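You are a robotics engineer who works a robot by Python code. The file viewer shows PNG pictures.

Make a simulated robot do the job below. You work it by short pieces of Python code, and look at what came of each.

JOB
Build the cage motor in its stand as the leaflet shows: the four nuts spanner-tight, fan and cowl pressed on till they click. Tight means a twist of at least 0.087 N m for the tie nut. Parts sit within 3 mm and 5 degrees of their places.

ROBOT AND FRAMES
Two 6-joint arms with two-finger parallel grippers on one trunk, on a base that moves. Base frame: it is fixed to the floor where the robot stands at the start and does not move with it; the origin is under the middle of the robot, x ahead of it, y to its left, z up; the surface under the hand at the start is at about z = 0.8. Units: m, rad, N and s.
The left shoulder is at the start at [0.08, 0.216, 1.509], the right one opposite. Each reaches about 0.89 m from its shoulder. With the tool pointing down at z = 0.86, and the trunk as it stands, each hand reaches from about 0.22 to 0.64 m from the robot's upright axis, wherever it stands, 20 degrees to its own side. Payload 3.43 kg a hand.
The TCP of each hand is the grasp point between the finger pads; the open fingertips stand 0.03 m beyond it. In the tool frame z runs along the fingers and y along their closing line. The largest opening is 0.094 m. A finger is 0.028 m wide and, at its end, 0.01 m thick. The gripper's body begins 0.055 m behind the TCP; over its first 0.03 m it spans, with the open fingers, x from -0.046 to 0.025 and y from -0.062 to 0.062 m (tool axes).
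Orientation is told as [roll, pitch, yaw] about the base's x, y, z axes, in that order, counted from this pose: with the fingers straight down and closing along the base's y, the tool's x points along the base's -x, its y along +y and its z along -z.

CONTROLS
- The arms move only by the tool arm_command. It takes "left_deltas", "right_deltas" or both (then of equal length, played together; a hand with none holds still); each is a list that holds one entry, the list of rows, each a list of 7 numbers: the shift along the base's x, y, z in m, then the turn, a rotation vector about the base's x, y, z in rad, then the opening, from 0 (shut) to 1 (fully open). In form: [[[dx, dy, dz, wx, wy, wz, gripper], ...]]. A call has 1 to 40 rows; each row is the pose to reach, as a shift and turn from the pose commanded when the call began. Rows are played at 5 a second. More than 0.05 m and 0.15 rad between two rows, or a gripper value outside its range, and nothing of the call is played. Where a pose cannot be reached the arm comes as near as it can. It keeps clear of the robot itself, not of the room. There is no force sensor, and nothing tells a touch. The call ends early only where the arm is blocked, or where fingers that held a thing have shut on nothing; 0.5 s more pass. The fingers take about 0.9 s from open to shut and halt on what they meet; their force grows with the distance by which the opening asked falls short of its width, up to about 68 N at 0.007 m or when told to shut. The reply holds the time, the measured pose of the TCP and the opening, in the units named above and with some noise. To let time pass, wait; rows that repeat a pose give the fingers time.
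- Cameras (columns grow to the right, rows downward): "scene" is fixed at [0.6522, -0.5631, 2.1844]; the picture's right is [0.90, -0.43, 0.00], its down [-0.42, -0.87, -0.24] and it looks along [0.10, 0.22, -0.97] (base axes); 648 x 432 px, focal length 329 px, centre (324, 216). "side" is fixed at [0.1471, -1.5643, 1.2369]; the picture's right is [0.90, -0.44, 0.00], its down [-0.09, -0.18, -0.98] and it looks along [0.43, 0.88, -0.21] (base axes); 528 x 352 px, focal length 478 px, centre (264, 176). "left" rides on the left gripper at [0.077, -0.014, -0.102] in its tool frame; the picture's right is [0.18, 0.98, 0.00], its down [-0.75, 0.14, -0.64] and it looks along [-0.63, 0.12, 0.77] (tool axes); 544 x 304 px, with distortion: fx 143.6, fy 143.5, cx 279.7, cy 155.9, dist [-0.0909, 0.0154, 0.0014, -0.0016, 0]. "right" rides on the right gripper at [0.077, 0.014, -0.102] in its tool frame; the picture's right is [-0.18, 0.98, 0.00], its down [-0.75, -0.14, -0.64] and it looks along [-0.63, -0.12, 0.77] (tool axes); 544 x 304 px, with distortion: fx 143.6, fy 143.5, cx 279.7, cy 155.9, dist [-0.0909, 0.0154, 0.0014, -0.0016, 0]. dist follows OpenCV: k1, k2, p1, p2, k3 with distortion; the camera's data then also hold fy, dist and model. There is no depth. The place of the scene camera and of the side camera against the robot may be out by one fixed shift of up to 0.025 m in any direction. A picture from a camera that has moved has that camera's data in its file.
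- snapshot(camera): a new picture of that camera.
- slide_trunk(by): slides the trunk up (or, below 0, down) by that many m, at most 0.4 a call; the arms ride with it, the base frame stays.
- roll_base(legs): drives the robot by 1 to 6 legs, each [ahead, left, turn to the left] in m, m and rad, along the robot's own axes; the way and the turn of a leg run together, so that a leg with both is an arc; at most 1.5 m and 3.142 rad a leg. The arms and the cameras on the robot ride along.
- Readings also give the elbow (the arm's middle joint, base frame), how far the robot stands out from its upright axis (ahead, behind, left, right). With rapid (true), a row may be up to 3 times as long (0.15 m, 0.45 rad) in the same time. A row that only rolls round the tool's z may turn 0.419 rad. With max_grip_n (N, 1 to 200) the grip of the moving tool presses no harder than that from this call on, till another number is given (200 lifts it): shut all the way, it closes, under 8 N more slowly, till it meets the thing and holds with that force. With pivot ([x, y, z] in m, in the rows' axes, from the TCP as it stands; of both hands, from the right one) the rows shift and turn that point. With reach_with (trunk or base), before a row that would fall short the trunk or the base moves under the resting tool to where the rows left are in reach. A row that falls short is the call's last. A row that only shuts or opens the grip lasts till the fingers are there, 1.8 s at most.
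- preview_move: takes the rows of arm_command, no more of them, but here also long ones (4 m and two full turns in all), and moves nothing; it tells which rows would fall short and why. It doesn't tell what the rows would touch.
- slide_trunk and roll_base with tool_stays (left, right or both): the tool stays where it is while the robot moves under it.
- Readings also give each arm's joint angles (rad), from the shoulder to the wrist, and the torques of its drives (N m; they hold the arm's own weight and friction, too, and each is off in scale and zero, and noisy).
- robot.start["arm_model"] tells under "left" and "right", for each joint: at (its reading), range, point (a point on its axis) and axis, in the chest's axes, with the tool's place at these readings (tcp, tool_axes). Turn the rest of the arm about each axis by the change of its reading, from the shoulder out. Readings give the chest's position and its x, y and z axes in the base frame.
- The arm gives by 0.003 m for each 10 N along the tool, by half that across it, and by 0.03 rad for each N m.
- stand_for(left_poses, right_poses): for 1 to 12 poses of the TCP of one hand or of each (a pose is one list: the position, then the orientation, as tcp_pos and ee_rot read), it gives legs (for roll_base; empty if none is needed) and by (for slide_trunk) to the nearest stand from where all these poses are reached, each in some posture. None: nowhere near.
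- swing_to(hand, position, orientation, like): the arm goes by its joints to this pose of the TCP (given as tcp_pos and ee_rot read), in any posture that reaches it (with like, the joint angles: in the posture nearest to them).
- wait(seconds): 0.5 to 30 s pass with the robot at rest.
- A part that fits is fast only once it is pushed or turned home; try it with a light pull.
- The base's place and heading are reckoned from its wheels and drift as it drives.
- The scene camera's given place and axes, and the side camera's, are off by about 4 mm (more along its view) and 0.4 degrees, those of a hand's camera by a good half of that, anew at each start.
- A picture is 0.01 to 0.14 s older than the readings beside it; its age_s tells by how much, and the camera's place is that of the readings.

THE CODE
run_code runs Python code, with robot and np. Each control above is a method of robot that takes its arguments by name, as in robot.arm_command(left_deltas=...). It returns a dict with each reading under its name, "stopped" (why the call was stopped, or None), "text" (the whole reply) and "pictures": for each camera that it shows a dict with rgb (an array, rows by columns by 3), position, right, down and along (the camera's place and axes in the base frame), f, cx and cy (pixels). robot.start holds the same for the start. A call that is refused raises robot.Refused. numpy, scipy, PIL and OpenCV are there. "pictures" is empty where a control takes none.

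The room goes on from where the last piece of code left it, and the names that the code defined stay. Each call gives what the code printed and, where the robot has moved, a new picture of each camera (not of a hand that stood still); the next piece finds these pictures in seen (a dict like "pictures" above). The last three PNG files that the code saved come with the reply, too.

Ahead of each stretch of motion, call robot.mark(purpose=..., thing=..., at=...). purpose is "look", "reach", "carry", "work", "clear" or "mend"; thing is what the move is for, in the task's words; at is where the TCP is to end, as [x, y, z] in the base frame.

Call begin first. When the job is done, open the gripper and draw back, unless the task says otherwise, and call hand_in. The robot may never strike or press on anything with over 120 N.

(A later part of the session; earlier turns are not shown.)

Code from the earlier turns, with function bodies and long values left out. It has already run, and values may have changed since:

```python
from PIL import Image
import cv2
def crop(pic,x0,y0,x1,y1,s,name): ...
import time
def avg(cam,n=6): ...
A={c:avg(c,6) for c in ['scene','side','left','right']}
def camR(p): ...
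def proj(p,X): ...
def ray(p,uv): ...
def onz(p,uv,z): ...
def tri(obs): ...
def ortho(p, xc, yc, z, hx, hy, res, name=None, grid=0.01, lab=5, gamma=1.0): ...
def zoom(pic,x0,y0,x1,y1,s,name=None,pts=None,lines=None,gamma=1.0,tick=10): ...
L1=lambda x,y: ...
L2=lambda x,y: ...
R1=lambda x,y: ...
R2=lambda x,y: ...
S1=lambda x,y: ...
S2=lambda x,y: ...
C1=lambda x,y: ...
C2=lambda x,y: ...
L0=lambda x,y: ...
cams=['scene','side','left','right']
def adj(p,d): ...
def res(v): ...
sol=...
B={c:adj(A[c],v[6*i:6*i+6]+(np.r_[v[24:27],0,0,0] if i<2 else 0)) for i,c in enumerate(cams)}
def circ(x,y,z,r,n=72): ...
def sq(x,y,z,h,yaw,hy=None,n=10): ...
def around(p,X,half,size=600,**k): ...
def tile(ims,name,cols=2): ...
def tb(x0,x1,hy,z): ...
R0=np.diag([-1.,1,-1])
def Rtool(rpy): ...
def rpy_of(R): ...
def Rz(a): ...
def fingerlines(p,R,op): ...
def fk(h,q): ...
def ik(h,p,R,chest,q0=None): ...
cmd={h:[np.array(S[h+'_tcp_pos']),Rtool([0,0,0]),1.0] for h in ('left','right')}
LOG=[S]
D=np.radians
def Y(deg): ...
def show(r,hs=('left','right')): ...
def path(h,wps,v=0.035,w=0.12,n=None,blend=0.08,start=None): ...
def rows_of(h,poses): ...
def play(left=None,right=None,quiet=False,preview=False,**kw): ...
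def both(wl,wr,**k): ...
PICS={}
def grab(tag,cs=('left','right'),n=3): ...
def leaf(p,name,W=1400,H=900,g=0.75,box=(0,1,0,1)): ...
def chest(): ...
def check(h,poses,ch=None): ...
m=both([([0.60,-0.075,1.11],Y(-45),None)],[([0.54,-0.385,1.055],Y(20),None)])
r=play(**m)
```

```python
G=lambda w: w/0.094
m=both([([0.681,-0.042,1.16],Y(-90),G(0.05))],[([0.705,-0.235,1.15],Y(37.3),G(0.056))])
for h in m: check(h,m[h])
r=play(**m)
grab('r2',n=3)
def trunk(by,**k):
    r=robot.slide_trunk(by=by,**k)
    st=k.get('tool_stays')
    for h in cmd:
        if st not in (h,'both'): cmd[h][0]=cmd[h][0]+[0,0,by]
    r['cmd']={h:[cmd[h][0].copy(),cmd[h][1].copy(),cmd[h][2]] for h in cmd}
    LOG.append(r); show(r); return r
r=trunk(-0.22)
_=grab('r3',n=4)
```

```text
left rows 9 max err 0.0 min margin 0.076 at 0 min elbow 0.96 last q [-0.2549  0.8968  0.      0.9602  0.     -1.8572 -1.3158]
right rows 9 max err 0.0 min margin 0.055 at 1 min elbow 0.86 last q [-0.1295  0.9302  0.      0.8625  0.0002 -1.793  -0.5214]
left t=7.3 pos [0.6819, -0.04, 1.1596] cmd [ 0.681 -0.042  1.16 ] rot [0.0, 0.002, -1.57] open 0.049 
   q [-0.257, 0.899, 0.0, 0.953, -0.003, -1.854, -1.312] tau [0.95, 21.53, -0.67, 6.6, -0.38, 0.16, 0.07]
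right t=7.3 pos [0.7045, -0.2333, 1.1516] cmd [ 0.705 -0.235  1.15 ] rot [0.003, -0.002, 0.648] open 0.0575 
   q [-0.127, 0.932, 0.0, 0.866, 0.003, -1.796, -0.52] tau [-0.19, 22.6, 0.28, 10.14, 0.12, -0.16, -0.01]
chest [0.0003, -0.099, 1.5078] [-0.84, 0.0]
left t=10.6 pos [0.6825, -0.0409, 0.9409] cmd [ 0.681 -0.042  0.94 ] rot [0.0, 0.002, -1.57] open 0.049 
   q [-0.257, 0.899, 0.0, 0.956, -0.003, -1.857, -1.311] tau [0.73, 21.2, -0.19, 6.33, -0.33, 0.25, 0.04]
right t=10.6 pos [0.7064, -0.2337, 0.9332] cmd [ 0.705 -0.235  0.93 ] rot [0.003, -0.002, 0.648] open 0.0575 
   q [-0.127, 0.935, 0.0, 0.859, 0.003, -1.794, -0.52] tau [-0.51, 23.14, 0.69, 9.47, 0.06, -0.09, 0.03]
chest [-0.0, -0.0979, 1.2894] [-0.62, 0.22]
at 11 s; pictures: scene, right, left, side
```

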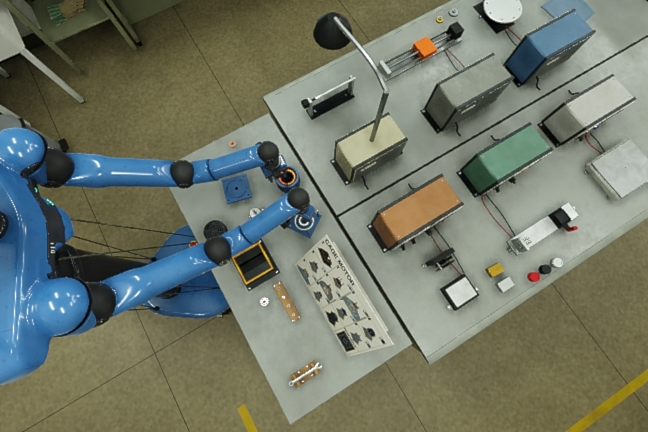

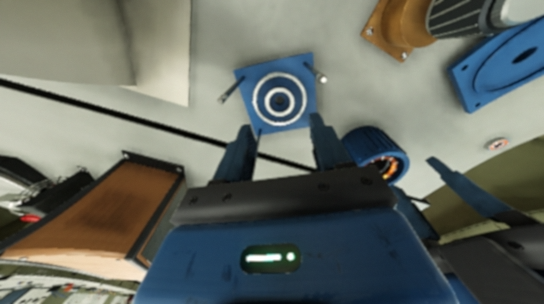

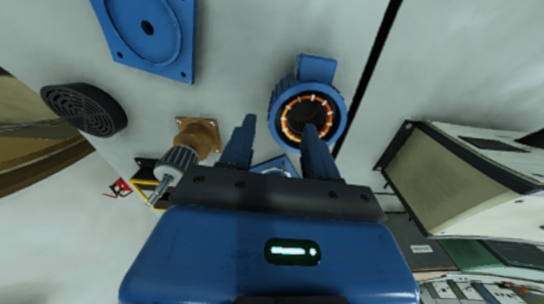

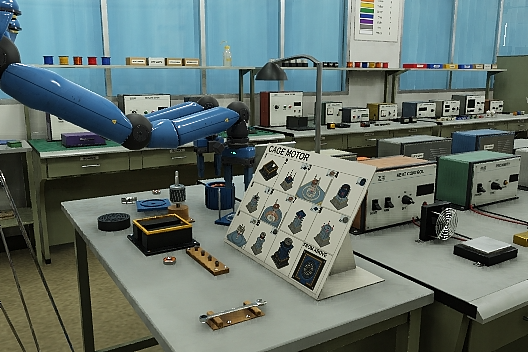

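```python
zoom(PICS['r3','right'],205,40,365,190,8,'a.png',gamma=0.75)
zoom(PICS['r3','left'],210,40,370,190,8,'b.png',gamma=0.65)
tile([cv2.resize(PICS['r2',c]['rgb'],None,fx=2,fy=2,interpolation=cv2.INTER_CUBIC) for c in ('left','right')],'c.png',1)
```

```text
at 11 s; pictures: a.png, b.png, c.png
```

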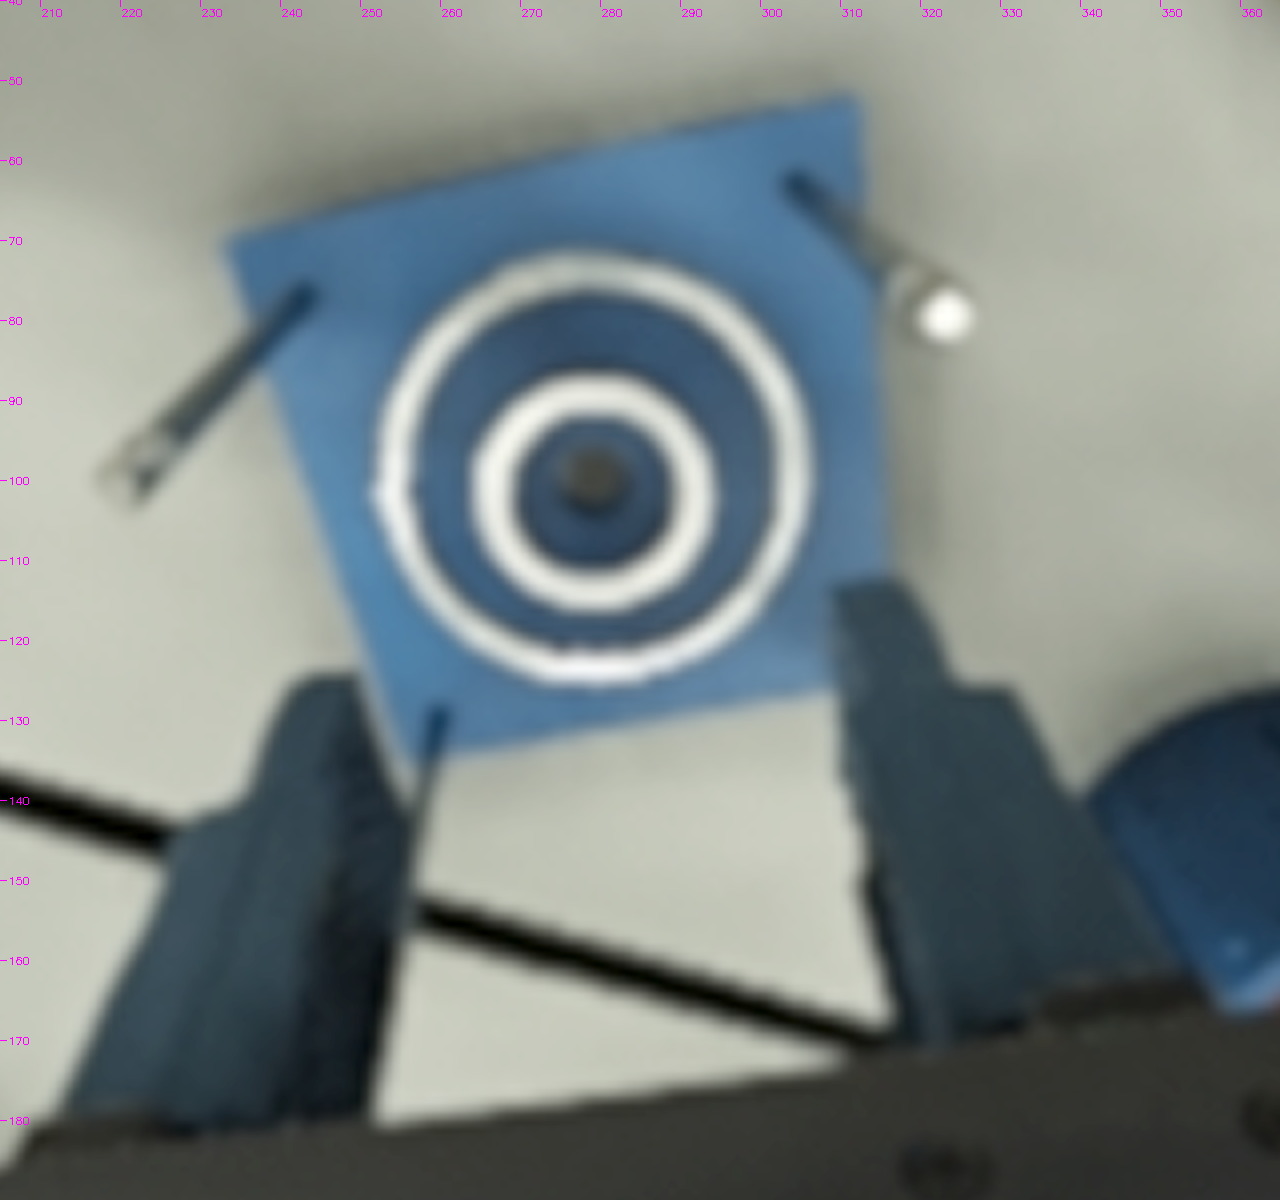

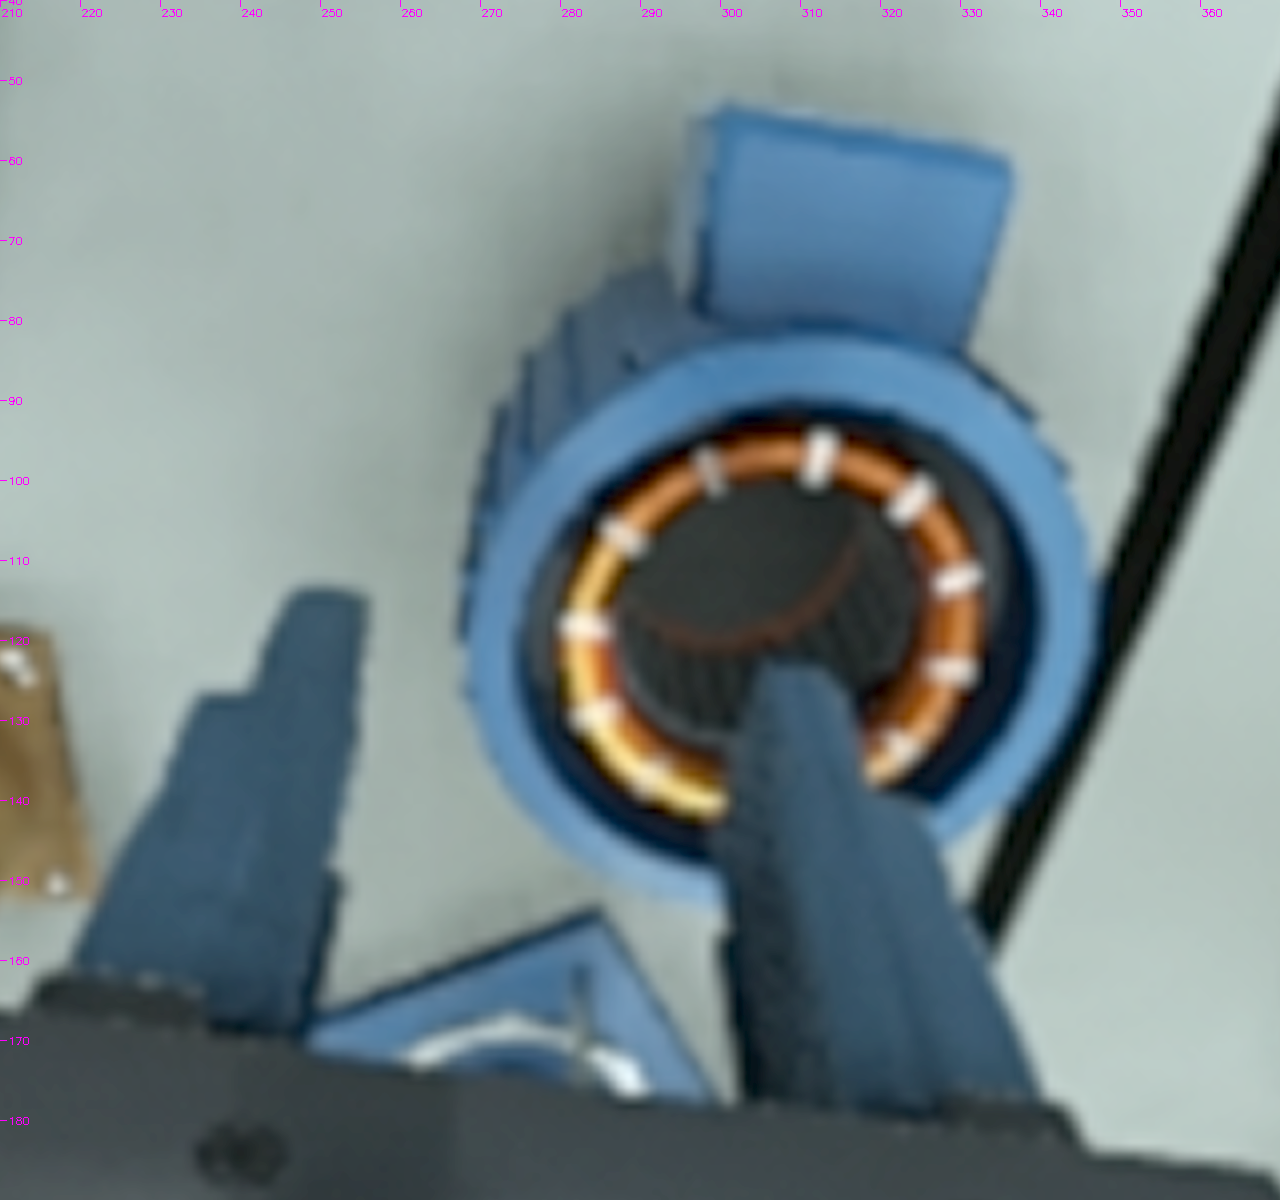

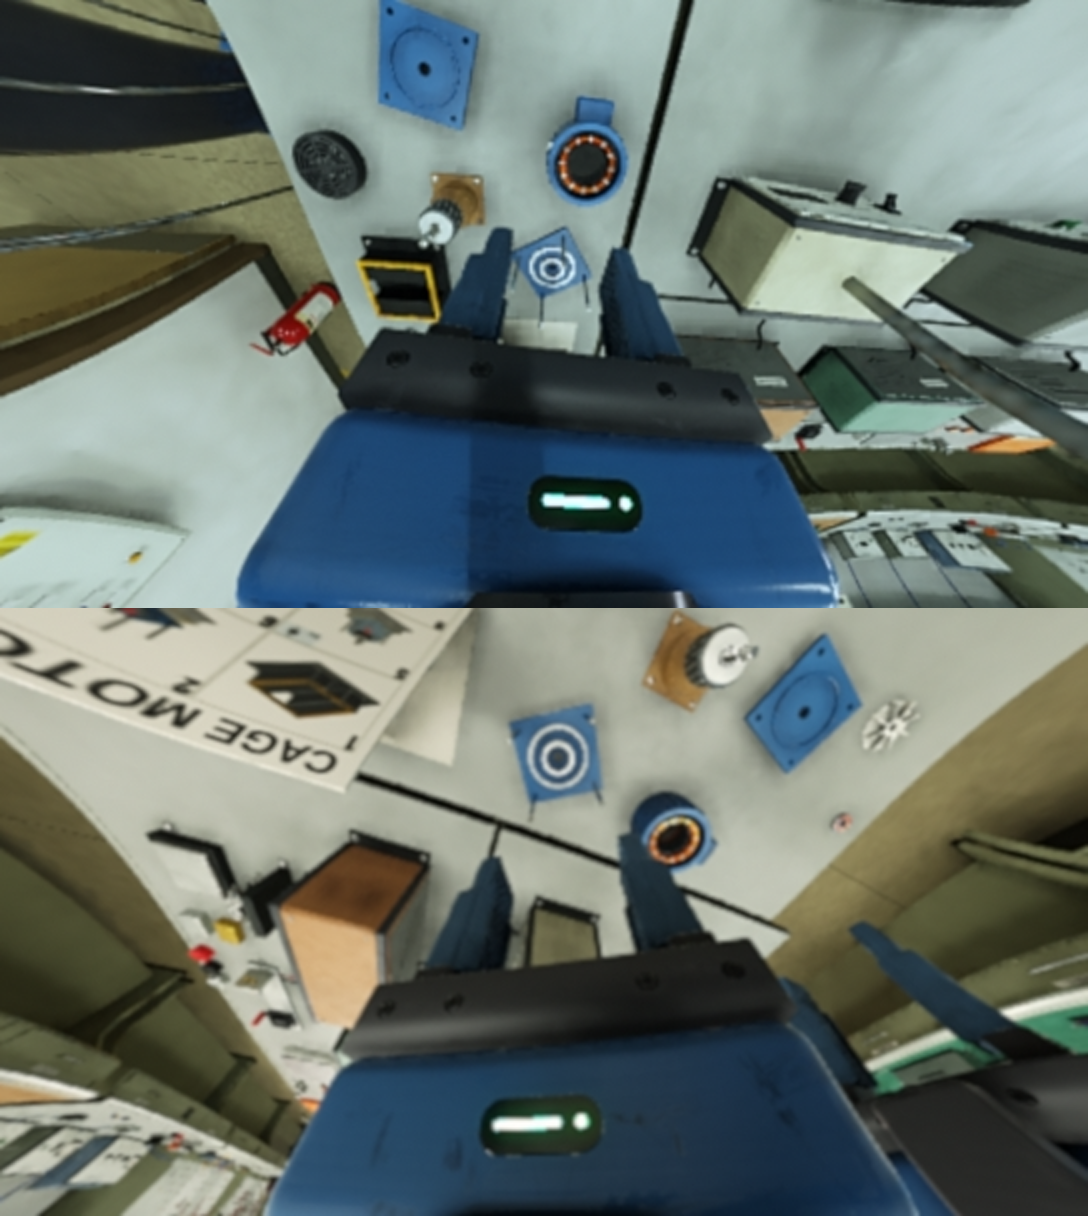

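```python
src_='''
import numpy as np, cv2
from scipy.ndimage import map_coordinates, gaussian_filter1d
def rv(v): return cv2.Rodrigues(np.asarray(v,float).reshape(3,1))[0]
def rlog(R): return cv2.Rodrigues(np.ascontiguousarray(R))[0].ravel() if np.trace(R)<2.999 else 0.5*np.array([R[2,1]-R[1,2],R[0,2]-R[2,0],R[1,0]-R[0,1]])
class Rec(dict):
    def __init__(s,d): s.d=d; s.used=[]
    def __getitem__(s,k):
        if k not in s.used: s.used.append(k)
        return s.d[k]
def vec(Q,n,k=6): return np.array([Q[n+str(i)] for i in range(k)])
def solve(Q,PRI,terms,free=None,iters=4,verbose=False):
    """terms: (fn(Q)->whitened residuals, robust)"""
    deps=[]
    for f,rb in terms:
        rec=Rec(Q); f(rec); deps.append([k for k in rec.used if (k in PRI if free is None else k in free)])
    ks=sorted({k for d in deps for k in d}); ix={k:i for i,k in enumerate(ks)}
    for it in range(iters):
        H=np.zeros((len(ks),)*2); g=np.zeros(len(ks)); cost=0
        for (f,rb),d in zip(terms,deps):
            if not d: continue
            r=f(Q)
            if len(r)==0: continue
            J=np.zeros((len(r),len(d)))
            for j,k in enumerate(d):
                o=Q[k]; Q[k]=o+1e-6; J[:,j]=(f(Q)-r)/1e-6; Q[k]=o
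            w=1/(1+(r/rb)**2) if rb else np.ones(len(r)); ii=[ix[k] for k in d]
            H[np.ix_(ii,ii)]+=J.T@(J*w[:,None]); g[ii]+=J.T@(w*r); cost+=(w*r*r).sum()
        for k in ks:
            m,s=PRI.get(k,(Q[k],0.1)); H[ix[k],ix[k]]+=1/s**2; g[ix[k]]+=(Q[k]-m)/s**2
        dx=-np.linalg.solve(H,g)
        for k in ks: Q[k]+=dx[ix[k]]
        if verbose: print('cost',round(cost,1))
    C=np.linalg.inv(H)
    return {k:np.sqrt(C[ix[k],ix[k]]) for k in ks}
def pj(p,C,M,X):
    c=(X-C)@M.T; z=np.maximum(c[:,2],1e-3); x=c[:,0]/z; y=c[:,1]/z
    if 'dist' in p:
        x=np.clip(x,-3,3); y=np.clip(y,-3,3)
        k1,k2,p1,p2,k3=p['dist']; r2=x*x+y*y; rad=1+k1*r2+k2*r2*r2
        x,y=x*rad+2*p1*x*y+p2*(r2+2*x*x),y*rad+p1*(r2+2*y*y)+2*p2*x*y
    return np.stack([p['f']*x+p['cx']-0.5,p.get('fy',p['f'])*y+p['cy']-0.5],-1)
def find_edges(p,u,nrm,w,rng=2.5,thr=4):
    im=p['f32']; s=np.arange(-rng-1,rng+1.01,0.25); t=np.stack([-nrm[:,1],nrm[:,0]],1)
    if 'spl' not in p:
        from scipy.ndimage import spline_filter
        p['spl']=[spline_filter(im[...,c].astype(float),3,mode='nearest').astype(np.float32) for c in range(3)]
    pr=0
    for o in (-0.8,0,0.8):
        q=u[:,None]+nrm[:,None]*s[None,:,None]+t[:,None]*o
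        pr=pr+np.stack([map_coordinates(p['spl'][c],[q[...,1],q[...,0]],order=3,mode='nearest',prefilter=False) for c in range(3)],-1)/3
    d=gaussian_filter1d(pr,1.6,axis=1,order=1,mode='nearest')*4
    e=np.linalg.norm(d,axis=-1)/1.7 if w is None else d@np.array(w,float)
    sc=e*np.exp(-0.5*(s/(rng*1.1))**2); pk=(e[:,1:-1]>=e[:,2:])&(e[:,1:-1]>e[:,:-2])&(np.abs(s[1:-1])<=rng)
    sc=np.where(pk,sc[:,1:-1],-1); i=sc.argmax(1)+1; n=np.arange(len(u))
    a,b,c=e[n,i-1],e[n,i],e[n,i+1]; off=s[i]+0.25*0.5*(a-c)/np.minimum(a-2*b+c,-1e-9)
    return off,(sc.max(1)>0)&(b>thr),b
'''
open('fitlib.py','w').write(src_); exec(src_)
Q={}; PRI={}
def par(k,v,s): Q[k]=float(v); PRI[k]=(float(v),s)
def pars(n,v,s):
    for i,(a,b) in enumerate(zip(v,s)): par(n+str(i),a,b)
def orth(M): U,_,Vt=np.linalg.svd(np.array(M,float)); return U@Vt
MNT={}
for h,sg in (('left',-1),('right',1)):
    MNT[h]=(np.array([0.077,sg*0.014,-0.102]),camR(A[h])@R0)
    pars('he'+h,[0]*6,[.003]*3+[.005]*3); pars('gm'+h,[0]*6,[.003]*3+[.005]*3)
for c in ('scene','side'): pars('fc'+c,[-0.008,0.007,0.012,0,0,0],[.008]*3+[.007]*3)
for c in cams: par('ox'+c,0,0.3); par('oy'+c,0,0.3)
def toolpose(Q,key):
    p=PICS[key]; d=vec(Q,'T'+key[0]+key[1]); return p['tp']+d[:3],rv(d[3:])@p['tR']
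def mount(Q,h,n='he'):
    d=vec(Q,n+h); return MNT[h][0]+d[:3],MNT[h][1]@rv(d[3:]).T
def campose(Q,key):
    p=PICS[key]; c=key[1]
    if c in ('scene','side'):
        d=vec(Q,'fc'+c); return p['position']+d[:3],p['M0']@rv(d[3:]).T
    t,R=toolpose(Q,key); m,M=mount(Q,c); return t+R@m,M@R.T
def PJ(Q,key,X): return pj(PICS[key],*campose(Q,key),X)+[Q['ox'+key[1]],Q['oy'+key[1]]]
def cal(key):
    C,M=campose(Q,key); q=dict(PICS[key]); q['position']=C; q['right'],q['down'],q['along']=M
    q['cx']+=Q['ox'+key[1]]; q['cy']+=Q['oy'+key[1]]; return q
def reg(key,r):
    p=PICS[key]; h=key[1]; p['M0']=camR(p); p['rd']=r
    if h in cmd:
        p['tp']=np.array(r[h+'_tcp_pos']); p['tR']=Rtool(r[h+'_ee_rot']); p['op']=r[h+'_opening']
        pars('T'+key[0]+h,[0]*6,[.0007]*3+[.0015]*3)
def poseterm(key):
    p=PICS[key]
    def f(Q):
        t,R=toolpose(Q,key); m,M=mount(Q,key[1],'gm')
        return np.r_[(t+R@m-p['position'])/0.0005,rlog(p['M0'].T@(M@R.T))/0.0012]
    return (f,0)
for tag,r in zip(['s','r0','r1','r2','r3'],LOG):
    for c in cams:
        if (tag,c) in PICS: reg((tag,c),r)
for h in cmd:
    for tag in ['s','r0','r1','r2','r3']:
        p=PICS[tag,h]; print(h,tag,p['tR'].T@(p['position']-p['tp']),rlog((p['M0']@p['tR']).T@MNT[h][1]), p['position']-p['M0'].T@MNT[h][1]@MNT[h][0], rpy_of(p['M0'].T@MNT[h][1]))
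```

```text
left s [ 0.0765 -0.0135 -0.1033] [ 0.    -0.001  0.   ] [ 0.5322 -0.0046  1.0983] [0. 0. 0.]
left r0 [ 0.0768 -0.0142 -0.103 ] [ 0.0028 -0.0021 -0.0006] [ 0.5315 -0.1061  1.0981] [-0.0008 -0.0011 -0.0014]
left r1 [ 0.0776 -0.0128 -0.1028] [ 0.0012  0.0015 -0.0024] [ 0.601  -0.072   1.1109] [-0.0002  0.0015 -0.7866]
left r2 [ 0.0775 -0.0154 -0.1019] [ 0.0016  0.0004 -0.0031] [ 0.6805 -0.0394  1.1595] [-0.0016  0.0024 -1.5669]
left r3 [ 0.0783 -0.016  -0.1032] [ 0.0009  0.0006 -0.0025] [ 0.6806 -0.0395  0.9421] [-0.0009  0.0026 -1.5675]
right s [ 0.0752  0.0153 -0.1038] [0.    0.001 0.001] [ 0.385  -0.4221  1.0017] [0. 0. 0.]
right r0 [ 0.0767  0.0147 -0.1048] [-0.0009  0.003   0.0024] [ 0.3836 -0.5239  1.0008] [ 0.0029  0.002  -0.0024]
right r1 [ 0.0771  0.0147 -0.1029] [0.0014 0.0022 0.0011] [ 0.5394 -0.3823  1.056 ] [-0.0054  0.0022  0.3448]
right r2 [ 0.0748  0.0136 -0.105 ] [0.0006 0.001  0.0012] [ 0.7065 -0.2325  1.1545] [ 0.0024 -0.001   0.6468]
right r3 [ 0.0765  0.015  -0.1026] [0.0015 0.0019 0.0004] [ 0.7062 -0.2329  0.9337] [ 0.0015 -0.0001  0.6476]
at 11 s; pictures: none, as the robot has not moved
```

```python
def val(Q,a): return a(Q) if callable(a) else (Q[a] if isinstance(a,str) else a)
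def Fcirc(r,z,w,out=1,drop=0,n=48,c=(0,0)):
    def g(Q,s):
        N=np.stack([np.cos(s),np.sin(s),0*s],1); X=N*val(Q,r)+[val(Q,c[0]),val(Q,c[1]),val(Q,z)]
        return X,N*out,np.stack([-N[:,1],N[:,0],0*s],1)
    return dict(g=g,s=np.linspace(0,2*np.pi,n,endpoint=False),w=w,drop=drop)
def Fside(k,h,hl,z,w,out=1,drop=0,n=14,m=0.88,c=(0,0)):
    N=np.array([np.cos(k*np.pi/2),np.sin(k*np.pi/2),0]); T_=np.array([-N[1],N[0],0])
    def g(Q,s):
        X=N*val(Q,h)+T_*(s[:,None]*val(Q,hl))+[val(Q,c[0]),val(Q,c[1]),val(Q,z)]; o=np.ones((len(s),1)); return X,o*N*out,o*T_
    return dict(g=g,s=np.linspace(-m,m,n),w=w,drop=drop)
def Fsq(h,z,w,hy=None,**k): return [Fside(i,(h,hy or h)[i%2],(hy or h,h)[i%2],z,w,**k) for i in range(4)]
def Fseg(a,b,N,w,n=8):
    def g(Q,s):
        A_,B_=np.array(a(Q)),np.array(b(Q)); o=np.ones((len(s),1)); return A_+(B_-A_)*s[:,None],o*np.array(N,float),o*(B_-A_)/np.linalg.norm(B_-A_)
    return dict(g=g,s=np.linspace(0,1,n),w=w,drop=0)
def Hcyl(r,z0,z1,c=(0,0)): return np.r_[circ(*c,z0,r,16),circ(*c,z1,r,16)]
def Hbox(x0,x1,y0,y1,z0,z1): return np.r_[sq((x0+x1)/2,(y0+y1)/2,z0,(x1-x0)/2,0,(y1-y0)/2,4),sq((x0+x1)/2,(y0+y1)/2,z1,(x1-x0)/2,0,(y1-y0)/2,4)]
LUM=np.array([1,1,1])/3; RED=np.array([1.,0,0])
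for k,v in dict(yi=0.056,yo=0.063,yz=0.054,yd=0.005,bx=0.072,by=0.083,bz=0.006,ph=0.055,pz=0.008,ro=0.040,ri=0.034,rz=0.012,bo=0.022,bi=0.016,boz=0.019,tz=0.019,
    so=0.049,si=0.040,sz=0.076,tbx=0.069,tby=0.018,tbz=0.056,co=0.046,cz=0.030,nbx=0.019,nby=0.087,nbz=0.010,rhh=0.040,hs=0.044,hr=0.0035,thr=0.007,lhr=0.007,beo=0.016,bei=0.006,bez=0.01).items(): par(k,v,0.003)
par('zt',0.8,0.002)
rodh=[Hcyl(0.003,0.008,0.111,(a*0.044,b*0.044)) for a in (1,-1) for b in (1,-1)]
TY={
'stand':dict(F=Fsq('yi','yz',-RED,out=-1,drop='yd')+Fsq('yo','yz',[-.7,0,.7],drop='yd'),H=[Hbox(-.072,.072,-.083,.083,0,0.006),Hbox(-.063,.063,-.063,.063,0,.054)],selfH=[]),
'standb':dict(F=Fsq('bx','bz',LUM,hy='by',drop='bz'),H=[],selfH=[Hbox(-.063,.063,-.063,.063,0,.054)]),
'ls':dict(F=Fsq('ph','pz',RED,drop='pz')+[Fcirc('ro','rz',-RED),Fcirc('ri','rz',-RED,-1),Fcirc('bo','boz',-RED,n=32),Fcirc('bi','boz',-RED,-1,n=32)],H=[Hbox(-.055,.055,-.055,.055,0,.012)]+rodh,selfH=rodh),
'ts':dict(F=Fsq('ph','tz',[.7,0,-.7],drop='pz')+[Fcirc('thr','tz',[0,0,-1],-1,n=12)]+[Fcirc('hr','tz',[0,0,-1],-1,n=6,c=(lambda Q,a=a:a*Q['hs'],lambda Q,b=b:b*Q['hs'])) for a in (1,-1) for b in (1,-1)],H=[Hbox(-.055,.055,-.055,.055,.011,.019)],selfH=[]),
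'stator':dict(F=[Fcirc('so','sz',None),Fcirc('si','sz',[0,0,-1],-1),Fside(0,'tbx','tby','tbz',None,m=.7,n=8),Fside(1,'tby',0.007,'tbz',None,n=4,c=(0.059,0)),Fside(3,'tby',0.007,'tbz',None,n=4,c=(0.059,0))],H=[Hcyl(.051,0,.076),Hbox(.045,.07,-.019,.019,.02,.056)],selfH=[]),
'cowl':dict(F=[Fcirc('co','cz',LUM,drop='cz')],H=[Hcyl(.046,0,.03)],selfH=[]),
'nb':dict(F=Fsq('nbx','nbz',[-.7,0,.7],hy='nby',drop='nbz',m=.75),H=[Hbox(-.019,.019,-.087,.087,0,.01)],selfH=[Hcyl(.005,.01,.022,(0,y)) for y in (-.06,-.02,.02,.06)]),
'rh':dict(F=Fsq('rhh',0.003,[-.7,0,.7],drop=0.003,m=.6,n=8),H=[Hcyl(.03,0,.045)],selfH=[Hcyl(.03,0,.045)]),
'rotor':dict(F=[],H=[Hcyl(.024,.06,.112),Hcyl(.006,0.0,.16)],selfH=[]),
'bear':dict(F=[Fcirc('bei','bez',-RED,-1,n=10)],H=[Hcyl(.016,0,.01)],selfH=[]),
}
OBJ={}
def obj(n,ty,x,y,z,yaw,s=(.004,.004,1e-5,1e-5,1e-5,.05),frame='table',group=None):
    OBJ[n]=dict(ty=ty,frame=frame,pn=n,group=group or n); pars(n,[x,y,z,0,0,D(yaw)],s)
def objpose(Q,n,key=None):
    o=OBJ[n]; v=vec(Q,o['pn']); R=rv([v[3],v[4],0])@rv([0,0,v[5]]); t=v[:3]
    if o['frame']=='table': return t+[0,0,Q['zt']],R
    if o['frame'] in cmd:
        tt,RR=toolpose(Q,(key[0],o['frame'])); RR=RR@R0; return tt+RR@t,RR@R
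    tt,RR=objpose(Q,o['frame'],key); return tt+RR@t,RR@R
obj('stand','stand',0.4425,-0.3113,0,5.3); OBJ['standb']=dict(ty='standb',frame='table',pn='stand',group='stand')
obj('ls','ls',0.7054,-0.2338,0,37.3); obj('ts','ts',0.499,0.027,0,-9.3); obj('stator','stator',0.7175,-0.0413,0,92); obj('cowl','cowl',0.3447,-0.1136,0,0,s=(.004,.004,1e-5,1e-5,1e-5,1e-5))
obj('nb','nb',0.4996,-0.5067,0,5.2); obj('rh','rh',0.5368,-0.1414,0,5.2); obj('rotor','rotor',0.5372,-0.142,0,0)
obj('b1','bear',0.418,-0.4687,0,0,s=(.004,.004,1e-5,1e-5,1e-5,1e-5)); obj('b2','bear',0.5623,0.239,0,0,s=(.004,.004,1e-5,1e-5,1e-5,1e-5))
par('fw',0.0135,0.0005); par('fdy',0,0.0007); par('fz',0.03,0.0005)
def fingerF(op):
    F=[]
    for s in (1,-1):
        y=lambda Q,s=s: s*(op/2+Q['fdy'])
        F.append(Fseg(lambda Q,y=y:[0.010,y(Q),Q['fz']],lambda Q,y=y:[-0.010,y(Q),Q['fz']],[0,-s,0],LUM))
        F.append(Fseg(lambda Q,y=y:[-Q['fw'],y(Q),0.026],lambda Q,y=y:[-Q['fw'],y(Q),0.008],[0,-s,0],LUM,n=6))
        F.append(Fseg(lambda Q,y=y,s=s:[Q['fw'],y(Q)+s*0.002,Q['fz']],lambda Q,y=y,s=s:[Q['fw'],y(Q)+s*0.006,Q['fz']],[1,0,0],LUM,n=4))
    return F
def fingerH(op):
    H=[Hbox(-.025,.025,-.05,.05,-.085,-.055),Hbox(-.025,.025,-.05,.05,-.2,-.085)]
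    for s in (1,-1):
        ys=sorted([s*op/2,s*(op/2+.011)]); H.append(Hbox(-.014,.014,*ys,0,.03))
        ys=sorted([s*op/2,s*(op/2+.019)]); H.append(Hbox(-.0145,.0145,*ys,-.06,.006))
    return H
def hullmask(key,X,sc=2):
    p=PICS[key]; h,w=p['rgb'].shape[:2]; m=np.zeros((h*sc,w*sc),np.uint8); C,M=campose(Q,key)
    ok=((X-C)@M[2])>0.01
    if ok.sum()>2: cv2.fillConvexPoly(m,cv2.convexHull(np.clip((PJ(Q,key,X[ok])+.25)*sc,-3000,3000).round().astype(np.int32)),1)
    return m
EDG={}
def measure(key,objs=None,rng=2.5,fingers=True,minpx=1.2,dil=2.5):
    p=PICS[key]; objs=objs if objs is not None else p['objs']; p['objs']=list(objs); C,M=campose(Q,key); out=[]
    poses={n:objpose(Q,n,key) for n in objs}; h,w=p['rgb'].shape[:2]; Z=np.zeros((h*2,w*2),np.uint8)
    ker=cv2.getStructuringElement(cv2.MORPH_ELLIPSE,(int(dil*4)+1,)*2)
    mk={n:sum([hullmask(key,H@poses[n][1].T+poses[n][0]) for H in TY[OBJ[n]['ty']]['H']],Z) for n in objs}
    gm=Z.copy()
    for hh in cmd:
        if (key[0],hh) in PICS and 'tp' in PICS[key[0],hh]: t,R=toolpose(Q,(key[0],hh))
        else: t,R=np.array(p['rd'][hh+'_tcp_pos']),Rtool(p['rd'][hh+'_ee_rot'])
        for H in fingerH(p['rd'][hh+'_opening']): gm|=hullmask(key,H@R.T+t)
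    if key[1] in cmd: gm[2*205:,2*110:2*460]=1
    jobs=[]
    for n in objs:
        ty=TY[OBJ[n]['ty']]; m=gm.copy()
        for o in objs:
            if OBJ[o]['group']!=OBJ[n]['group'] and OBJ[o].get('layer',0)>=OBJ[n].get('layer',0): m|=(mk[o]>0).astype(np.uint8)
        for H in ty['selfH']: m|=hullmask(key,H@poses[n][1].T+poses[n][0])
        m=cv2.dilate(m,ker)
        jobs+=[(n,i,F,(lambda Q,n=n:objpose(Q,n,key)),m) for i,F in enumerate(ty['F']) if (n,i) not in p.get('skip',()) and n not in p.get('skip',())]
    if fingers and key[1] in cmd and p['op']>0.04 and not p.get('nofing'): jobs+=[('fing',i,F,(lambda Q:toolpose(Q,key)),cv2.dilate(sum([mk[o] for o in objs],Z),ker)) for i,F in enumerate(fingerF(p['op']))]
    for n,i,F,posef,m in jobs:
        t,R=posef(Q); X,N,T_=F['g'](Q,F['s']); Xw=X@R.T+t; Nw=N@R.T; Tw=T_@R.T
        V=C-Xw; Vh=V-np.outer(V@R[:,2],R[:,2]); cs=(Nw*V).sum(1)/np.linalg.norm(V,axis=1); vis=cs>0; ok=np.ones(len(X),bool); dr=np.zeros(len(X))
        if F['drop'] is None: ok&=~vis
        elif F['drop']=='vis': ok&=cs>0.02
        elif F['drop']!=0: dr=vis*1.; Xw=Xw-np.outer(dr*val(Q,F['drop']),R[:,2])
        if 'cond' in F: ok&=F['cond'](Xw,Nw,V)
        u=PJ(Q,key,Xw); tu=PJ(Q,key,Xw+1e-4*Tw)-u; nu=PJ(Q,key,Xw+1e-4*Nw)-u
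        tu/=np.linalg.norm(tu,axis=1,keepdims=True)+1e-12; nr=np.stack([-tu[:,1],tu[:,0]],1); nr*=np.sign((nr*nu).sum(1))[:,None]
        ok&=(u[:,0]>4)&(u[:,0]<w-5)&(u[:,1]>4)&(u[:,1]<h-5)&((Xw-C)@M[2]>0.02)
        ok[ok]&=m[(u[ok,1]*2+.5).astype(int),(u[ok,0]*2+.5).astype(int)]==0
        last=None
        for j in np.where(ok)[0]:
            if last is not None and np.linalg.norm(u[j]-last)<minpx: ok[j]=False
            else: last=u[j]
        if ok.sum()==0: continue
        off,good,st=find_edges(p,u[ok],nr[ok],F['w'],rng); idx=np.where(ok)[0][good]
        if len(idx): out.append(dict(n=n,i=i,F=F,posef=posef,s=F['s'][idx],dr=dr[idx],u=u[idx]+nr[idx]*off[good,None],nr=nr[idx],st=st[good]))
    EDG[key]=out; return out
def eres(Q,key,e):
    t,R=e['posef'](Q); X=e['F']['g'](Q,e['s'])[0]
    if e['dr'].any(): X=X-np.outer(e['dr']*val(Q,e['F']['drop']),[0,0,1])
    return ((PJ(Q,key,X@R.T+t)-e['u'])*e['nr']).sum(1)+Q[e['bias']]
def eterms(key,only=None):
    T_=[]
    for e in EDG.get(key,[]):
        ty='fing' if e['n']=='fing' else OBJ[e['n']]['ty']
        gi=e['F'].get('bg',(e['i']//4 if (ty in('stand','standb','nb','rh') or (ty in('ls','ts') and e['i']<4)) else (0 if ty=='fing' else min(e['i'],5) if ty=='ts' else e['i'])))
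        e['bias']='bias_%s_%s_%s'%(ty,gi,key[1] if key[1] in('scene','side') else 'h')
        if e['bias'] not in Q: par(e['bias'],0,0.3)
        if only is None or e['n'] in only: T_.append((lambda Q,e=e:eres(Q,key,e)/(0.45 if key[1] in cmd else 0.6),1.0))
    return T_
EXTRA=[]
def fitall(keys,free=None,iters=3,extra=True):
    T_=list(EXTRA) if extra else []
    for k in keys:
        T_+=eterms(k)
        if k[1] in cmd: T_.append(poseterm(k))
    return solve(Q,PRI,T_,free,iters)
def rms(key):
    o={}
    for e in EDG[key]: o.setdefault(e['n'],[]).extend(eres(Q,key,e))
    return {n:(len(v),round(float(np.median(np.abs(v))*1.48),2)) for n,v in o.items()}
def drawfit(key,box,s,name=None,gamma=0.75,lines=None,pts=None):
    im=zoom(cal(key),*box,s,gamma=gamma,lines=lines,pts=pts); eterms(key)
    for e in EDG[key]:
        r=eres(Q,key,e)
        for u,nr,d in zip(e['u'],e['nr'],r):
            a=(u-box[:2])*s; b=(u+nr*d-box[:2])*s
            cv2.circle(im,(int(a[0]*16),int(a[1]*16)),28,(0,255,0),-1,cv2.LINE_AA,4); cv2.circle(im,(int(b[0]*16),int(b[1]*16)),22,(255,0,0),-1,cv2.LINE_AA,4)
    if name: Image.fromarray(im).save(name)
    return im
KEYS=[(t,h) for t in ['s','r0','r1','r2','r3'] for h in cmd]+[('r0','scene'),('r1','side')]
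CUR=list(OBJ)
for c,i in (('scene',0),('side',1)):
    for j in range(6): Q['fc'+c+str(j)]=v_=float(sol.x[6*i+j]+(sol.x[24+j] if j<3 else 0))
Q['heright1']=-0.001; Q['heright2']=0.002
t0=time.time()
for rng in (4,3,2):
    for k in KEYS: measure(k,CUR,rng if k[1] in cmd else 1.5)
    SD=fitall(KEYS,iters=3)
print(time.time()-t0)
for k in KEYS: print(k,rms(k))
def pq(*ns):
    for n in ns:
        if n in Q: print(n,'%.4f +-%.4f'%(Q[n],SD.get(n,0)),end='; ')
        else: print('\n',n,vec(Q,n),'yaw %.2f'%np.degrees(Q[n+'5']),'+-',np.array([SD.get(n+str(i),0) for i in range(6)]),end=' ')
    print()
pq('heleft','heright','gmleft','gmright','stand','ls','ts','stator','cowl','nb','rh','b1','b2')
pq(*'zt yi yo yz yd bx by bz ph pz ro ri rz bo bi boz tz so si sz tbx tby tbz co cz nbz hs hr thr fw fdy fz oxleft oyleft oxright oyright'.split())
drawfit(('r3','right'),(205,0,544,190),4,'a.png'); drawfit(('r3','left'),(30,0,370,190),4,'b.png'); drawfit(('r0','right'),(205,0,544,190),4,'c.png')
```

```text
11.503996133804321
('s', 'left') {'stand': (45, 0.34), 'standb': (22, 0.14), 'ls': (67, 0.18), 'ts': (86, 0.2), 'stator': (101, 0.23), 'nb': (18, 0.13), 'rh': (20, 0.13), 'b2': (6, 0.29), 'fing': (34, 0.09)}
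('s', 'right') {'stand': (87, 0.33), 'standb': (30, 0.13), 'ts': (85, 0.32), 'stator': (72, 0.58), 'cowl': (36, 0.25), 'nb': (25, 0.45), 'rh': (17, 0.55), 'b1': (10, 0.43), 'fing': (10, 0.11)}
('r0', 'left') {'stand': (63, 0.31), 'standb': (17, 0.16), 'ls': (42, 0.13), 'ts': (84, 0.11), 'stator': (99, 0.17), 'cowl': (10, 0.15), 'nb': (42, 0.18), 'rh': (19, 0.2), 'b2': (6, 0.37), 'fing': (16, 0.12)}
('r0', 'right') {'stand': (92, 0.34), 'standb': (22, 0.1), 'ts': (40, 0.38), 'stator': (95, 0.59), 'cowl': (18, 0.16), 'nb': (30, 0.57), 'rh': (15, 0.56), 'b1': (10, 0.24), 'fing': (28, 0.13)}
('r1', 'left') {'stand': (104, 0.28), 'standb': (30, 0.14), 'ls': (150, 0.13), 'ts': (51, 0.2), 'stator': (100, 0.22), 'cowl': (11, 0.33), 'nb': (30, 0.13), 'rh': (23, 0.3), 'b1': (6, 0.14), 'fing': (29, 0.11)}
('r1', 'right') {'stand': (78, 0.25), 'standb': (12, 0.2), 'ls': (130, 0.26), 'ts': (74, 0.16), 'cowl': (21, 0.08), 'nb': (55, 0.23), 'rh': (20, 0.17), 'b1': (6, 0.39), 'b2': (6, 0.43), 'fing': (27, 0.17)}
('r2', 'left') {'stand': (82, 0.38), 'standb': (13, 0.13), 'ls': (132, 0.16), 'ts': (80, 0.13), 'stator': (112, 0.28), 'cowl': (48, 0.16), 'rh': (17, 0.14), 'fing': (27, 0.18)}
('r2', 'right') {'ls': (200, 0.2), 'ts': (83, 0.16), 'stator': (68, 0.36), 'rh': (19, 0.1), 'b2': (5, 0.13), 'fing': (32, 0.24)}
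('r3', 'left') {'stand': (29, 0.76), 'standb': (7, 0.18), 'ls': (23, 0.19), 'ts': (57, 0.18), 'stator': (92, 0.31), 'cowl': (48, 0.35), 'rh': (14, 0.53), 'fing': (18, 0.23)}
('r3', 'right') {'ls': (201, 0.18), 'ts': (51, 0.38), 'stator': (42, 0.49), 'rh': (12, 0.13), 'b2': (9, 0.21), 'fing': (10, 0.17)}
('r0', 'scene') {'stand': (112, 0.11), 'standb': (19, 0.11), 'ls': (120, 0.12), 'ts': (22, 0.23), 'stator': (98, 0.15), 'cowl': (48, 0.14), 'nb': (40, 0.17), 'rh': (8, 0.13), 'b1': (5, 0.35), 'b2': (5, 0.17)}
('r1', 'side') {'stand': (76, 0.49), 'standb': (25, 0.06), 'ls': (64, 0.4), 'ts': (43, 0.52), 'stator': (54, 0.28), 'cowl': (39, 0.2), 'nb': (15, 0.29), 'rh': (2, 1.28), 'b1': (6, 0.24), 'b2': (3, 0.24)}

 heleft [-0.0014 -0.0003 -0.0011  0.0015 -0.0025 -0.0043] yaw -0.25 +- [0.0003 0.0002 0.0006 0.0009 0.0013 0.001 ] 
 heright [-0.0031 -0.0015  0.002   0.0011  0.0014  0.0009] yaw 0.05 +- [0.0003 0.0002 0.0006 0.0009 0.0013 0.0009] 
 gmleft [ 0.0003 -0.0003 -0.001   0.0011 -0.0001 -0.0016] yaw -0.09 +- [0.0003 0.0003 0.0004 0.0008 0.0008 0.0008] 
 gmright [-0.0009  0.0005 -0.0016  0.0006  0.0017  0.001 ] yaw 0.06 +- [0.0004 0.0004 0.0004 0.0008 0.0008 0.0008] 
 stand [ 0.4439 -0.3122 -0.     -0.     -0.      0.0919] yaw 5.27 +- [0.0003 0.0003 0.     0.     0.     0.0014] 
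 ls [ 0.7071 -0.2342 -0.      0.     -0.      0.6587] yaw 37.74 +- [0.0003 0.0003 0.     0.     0.     0.0031] 
 ts [ 0.5003  0.0256 -0.     -0.      0.     -0.1609] yaw -9.22 +- [0.0003 0.0003 0.     0.     0.     0.0016] 
 stator [ 0.7189 -0.0423  0.      0.      0.      1.6365] yaw 93.76 +- [0.0003 0.0003 0.     0.     0.     0.0052] 
 cowl [ 0.347  -0.1145 -0.      0.      0.      0.    ] yaw 0.00 +- [0.0003 0.0003 0.     0.     0.     0.    ] 
 nb [ 0.502  -0.5078  0.      0.      0.      0.0905] yaw 5.18 +- [0.0004 0.0004 0.     0.     0.     0.0022] 
 rh [ 0.5385 -0.1427  0.     -0.      0.      0.0949] yaw 5.44 +- [0.0003 0.0003 0.     0.     0.     0.0052] 
 b1 [ 0.4205 -0.4699 -0.      0.      0.      0.    ] yaw 0.00 +- [0.0005 0.0004 0.     0.     0.     0.    ] 
 b2 [ 0.5635  0.2386  0.      0.     -0.     -0.    ] yaw -0.00 +- [0.0005 0.0009 0.     0.     0.     0.    ] 
zt 0.8004 +-0.0007; yi 0.0565 +-0.0002; yo 0.0628 +-0.0002; yz 0.0530 +-0.0003; yd 0.0003 +-0.0004; bx 0.0746 +-0.0004; by 0.0847 +-0.0004; bz 0.0053 +-0.0005; ph 0.0560 +-0.0002; pz 0.0066 +-0.0003; ro 0.0402 +-0.0002; ri 0.0362 +-0.0002; rz 0.0129 +-0.0003; bo 0.0219 +-0.0002; bi 0.0166 +-0.0003; boz 0.0178 +-0.0003; tz 0.0184 +-0.0002; so 0.0504 +-0.0002; si 0.0423 +-0.0002; sz 0.0771 +-0.0002; tbx 0.0713 +-0.0004; tby 0.0208 +-0.0003; tbz 0.0596 +-0.0005; co 0.0476 +-0.0002; cz 0.0272 +-0.0003; nbz 0.0094 +-0.0006; hs 0.0439 +-0.0001; hr 0.0027 +-0.0002; thr 0.0075 +-0.0002; fw 0.0136 +-0.0002; fdy 0.0007 +-0.0003; fz 0.0300 +-0.0005; oxleft -0.0989 +-0.1441; oyleft -0.0348 +-0.1678; oxright 0.0334 +-0.1567; oyright 0.0256 +-0.1901;
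at 11 s; pictures: a.png, b.png, c.png
```

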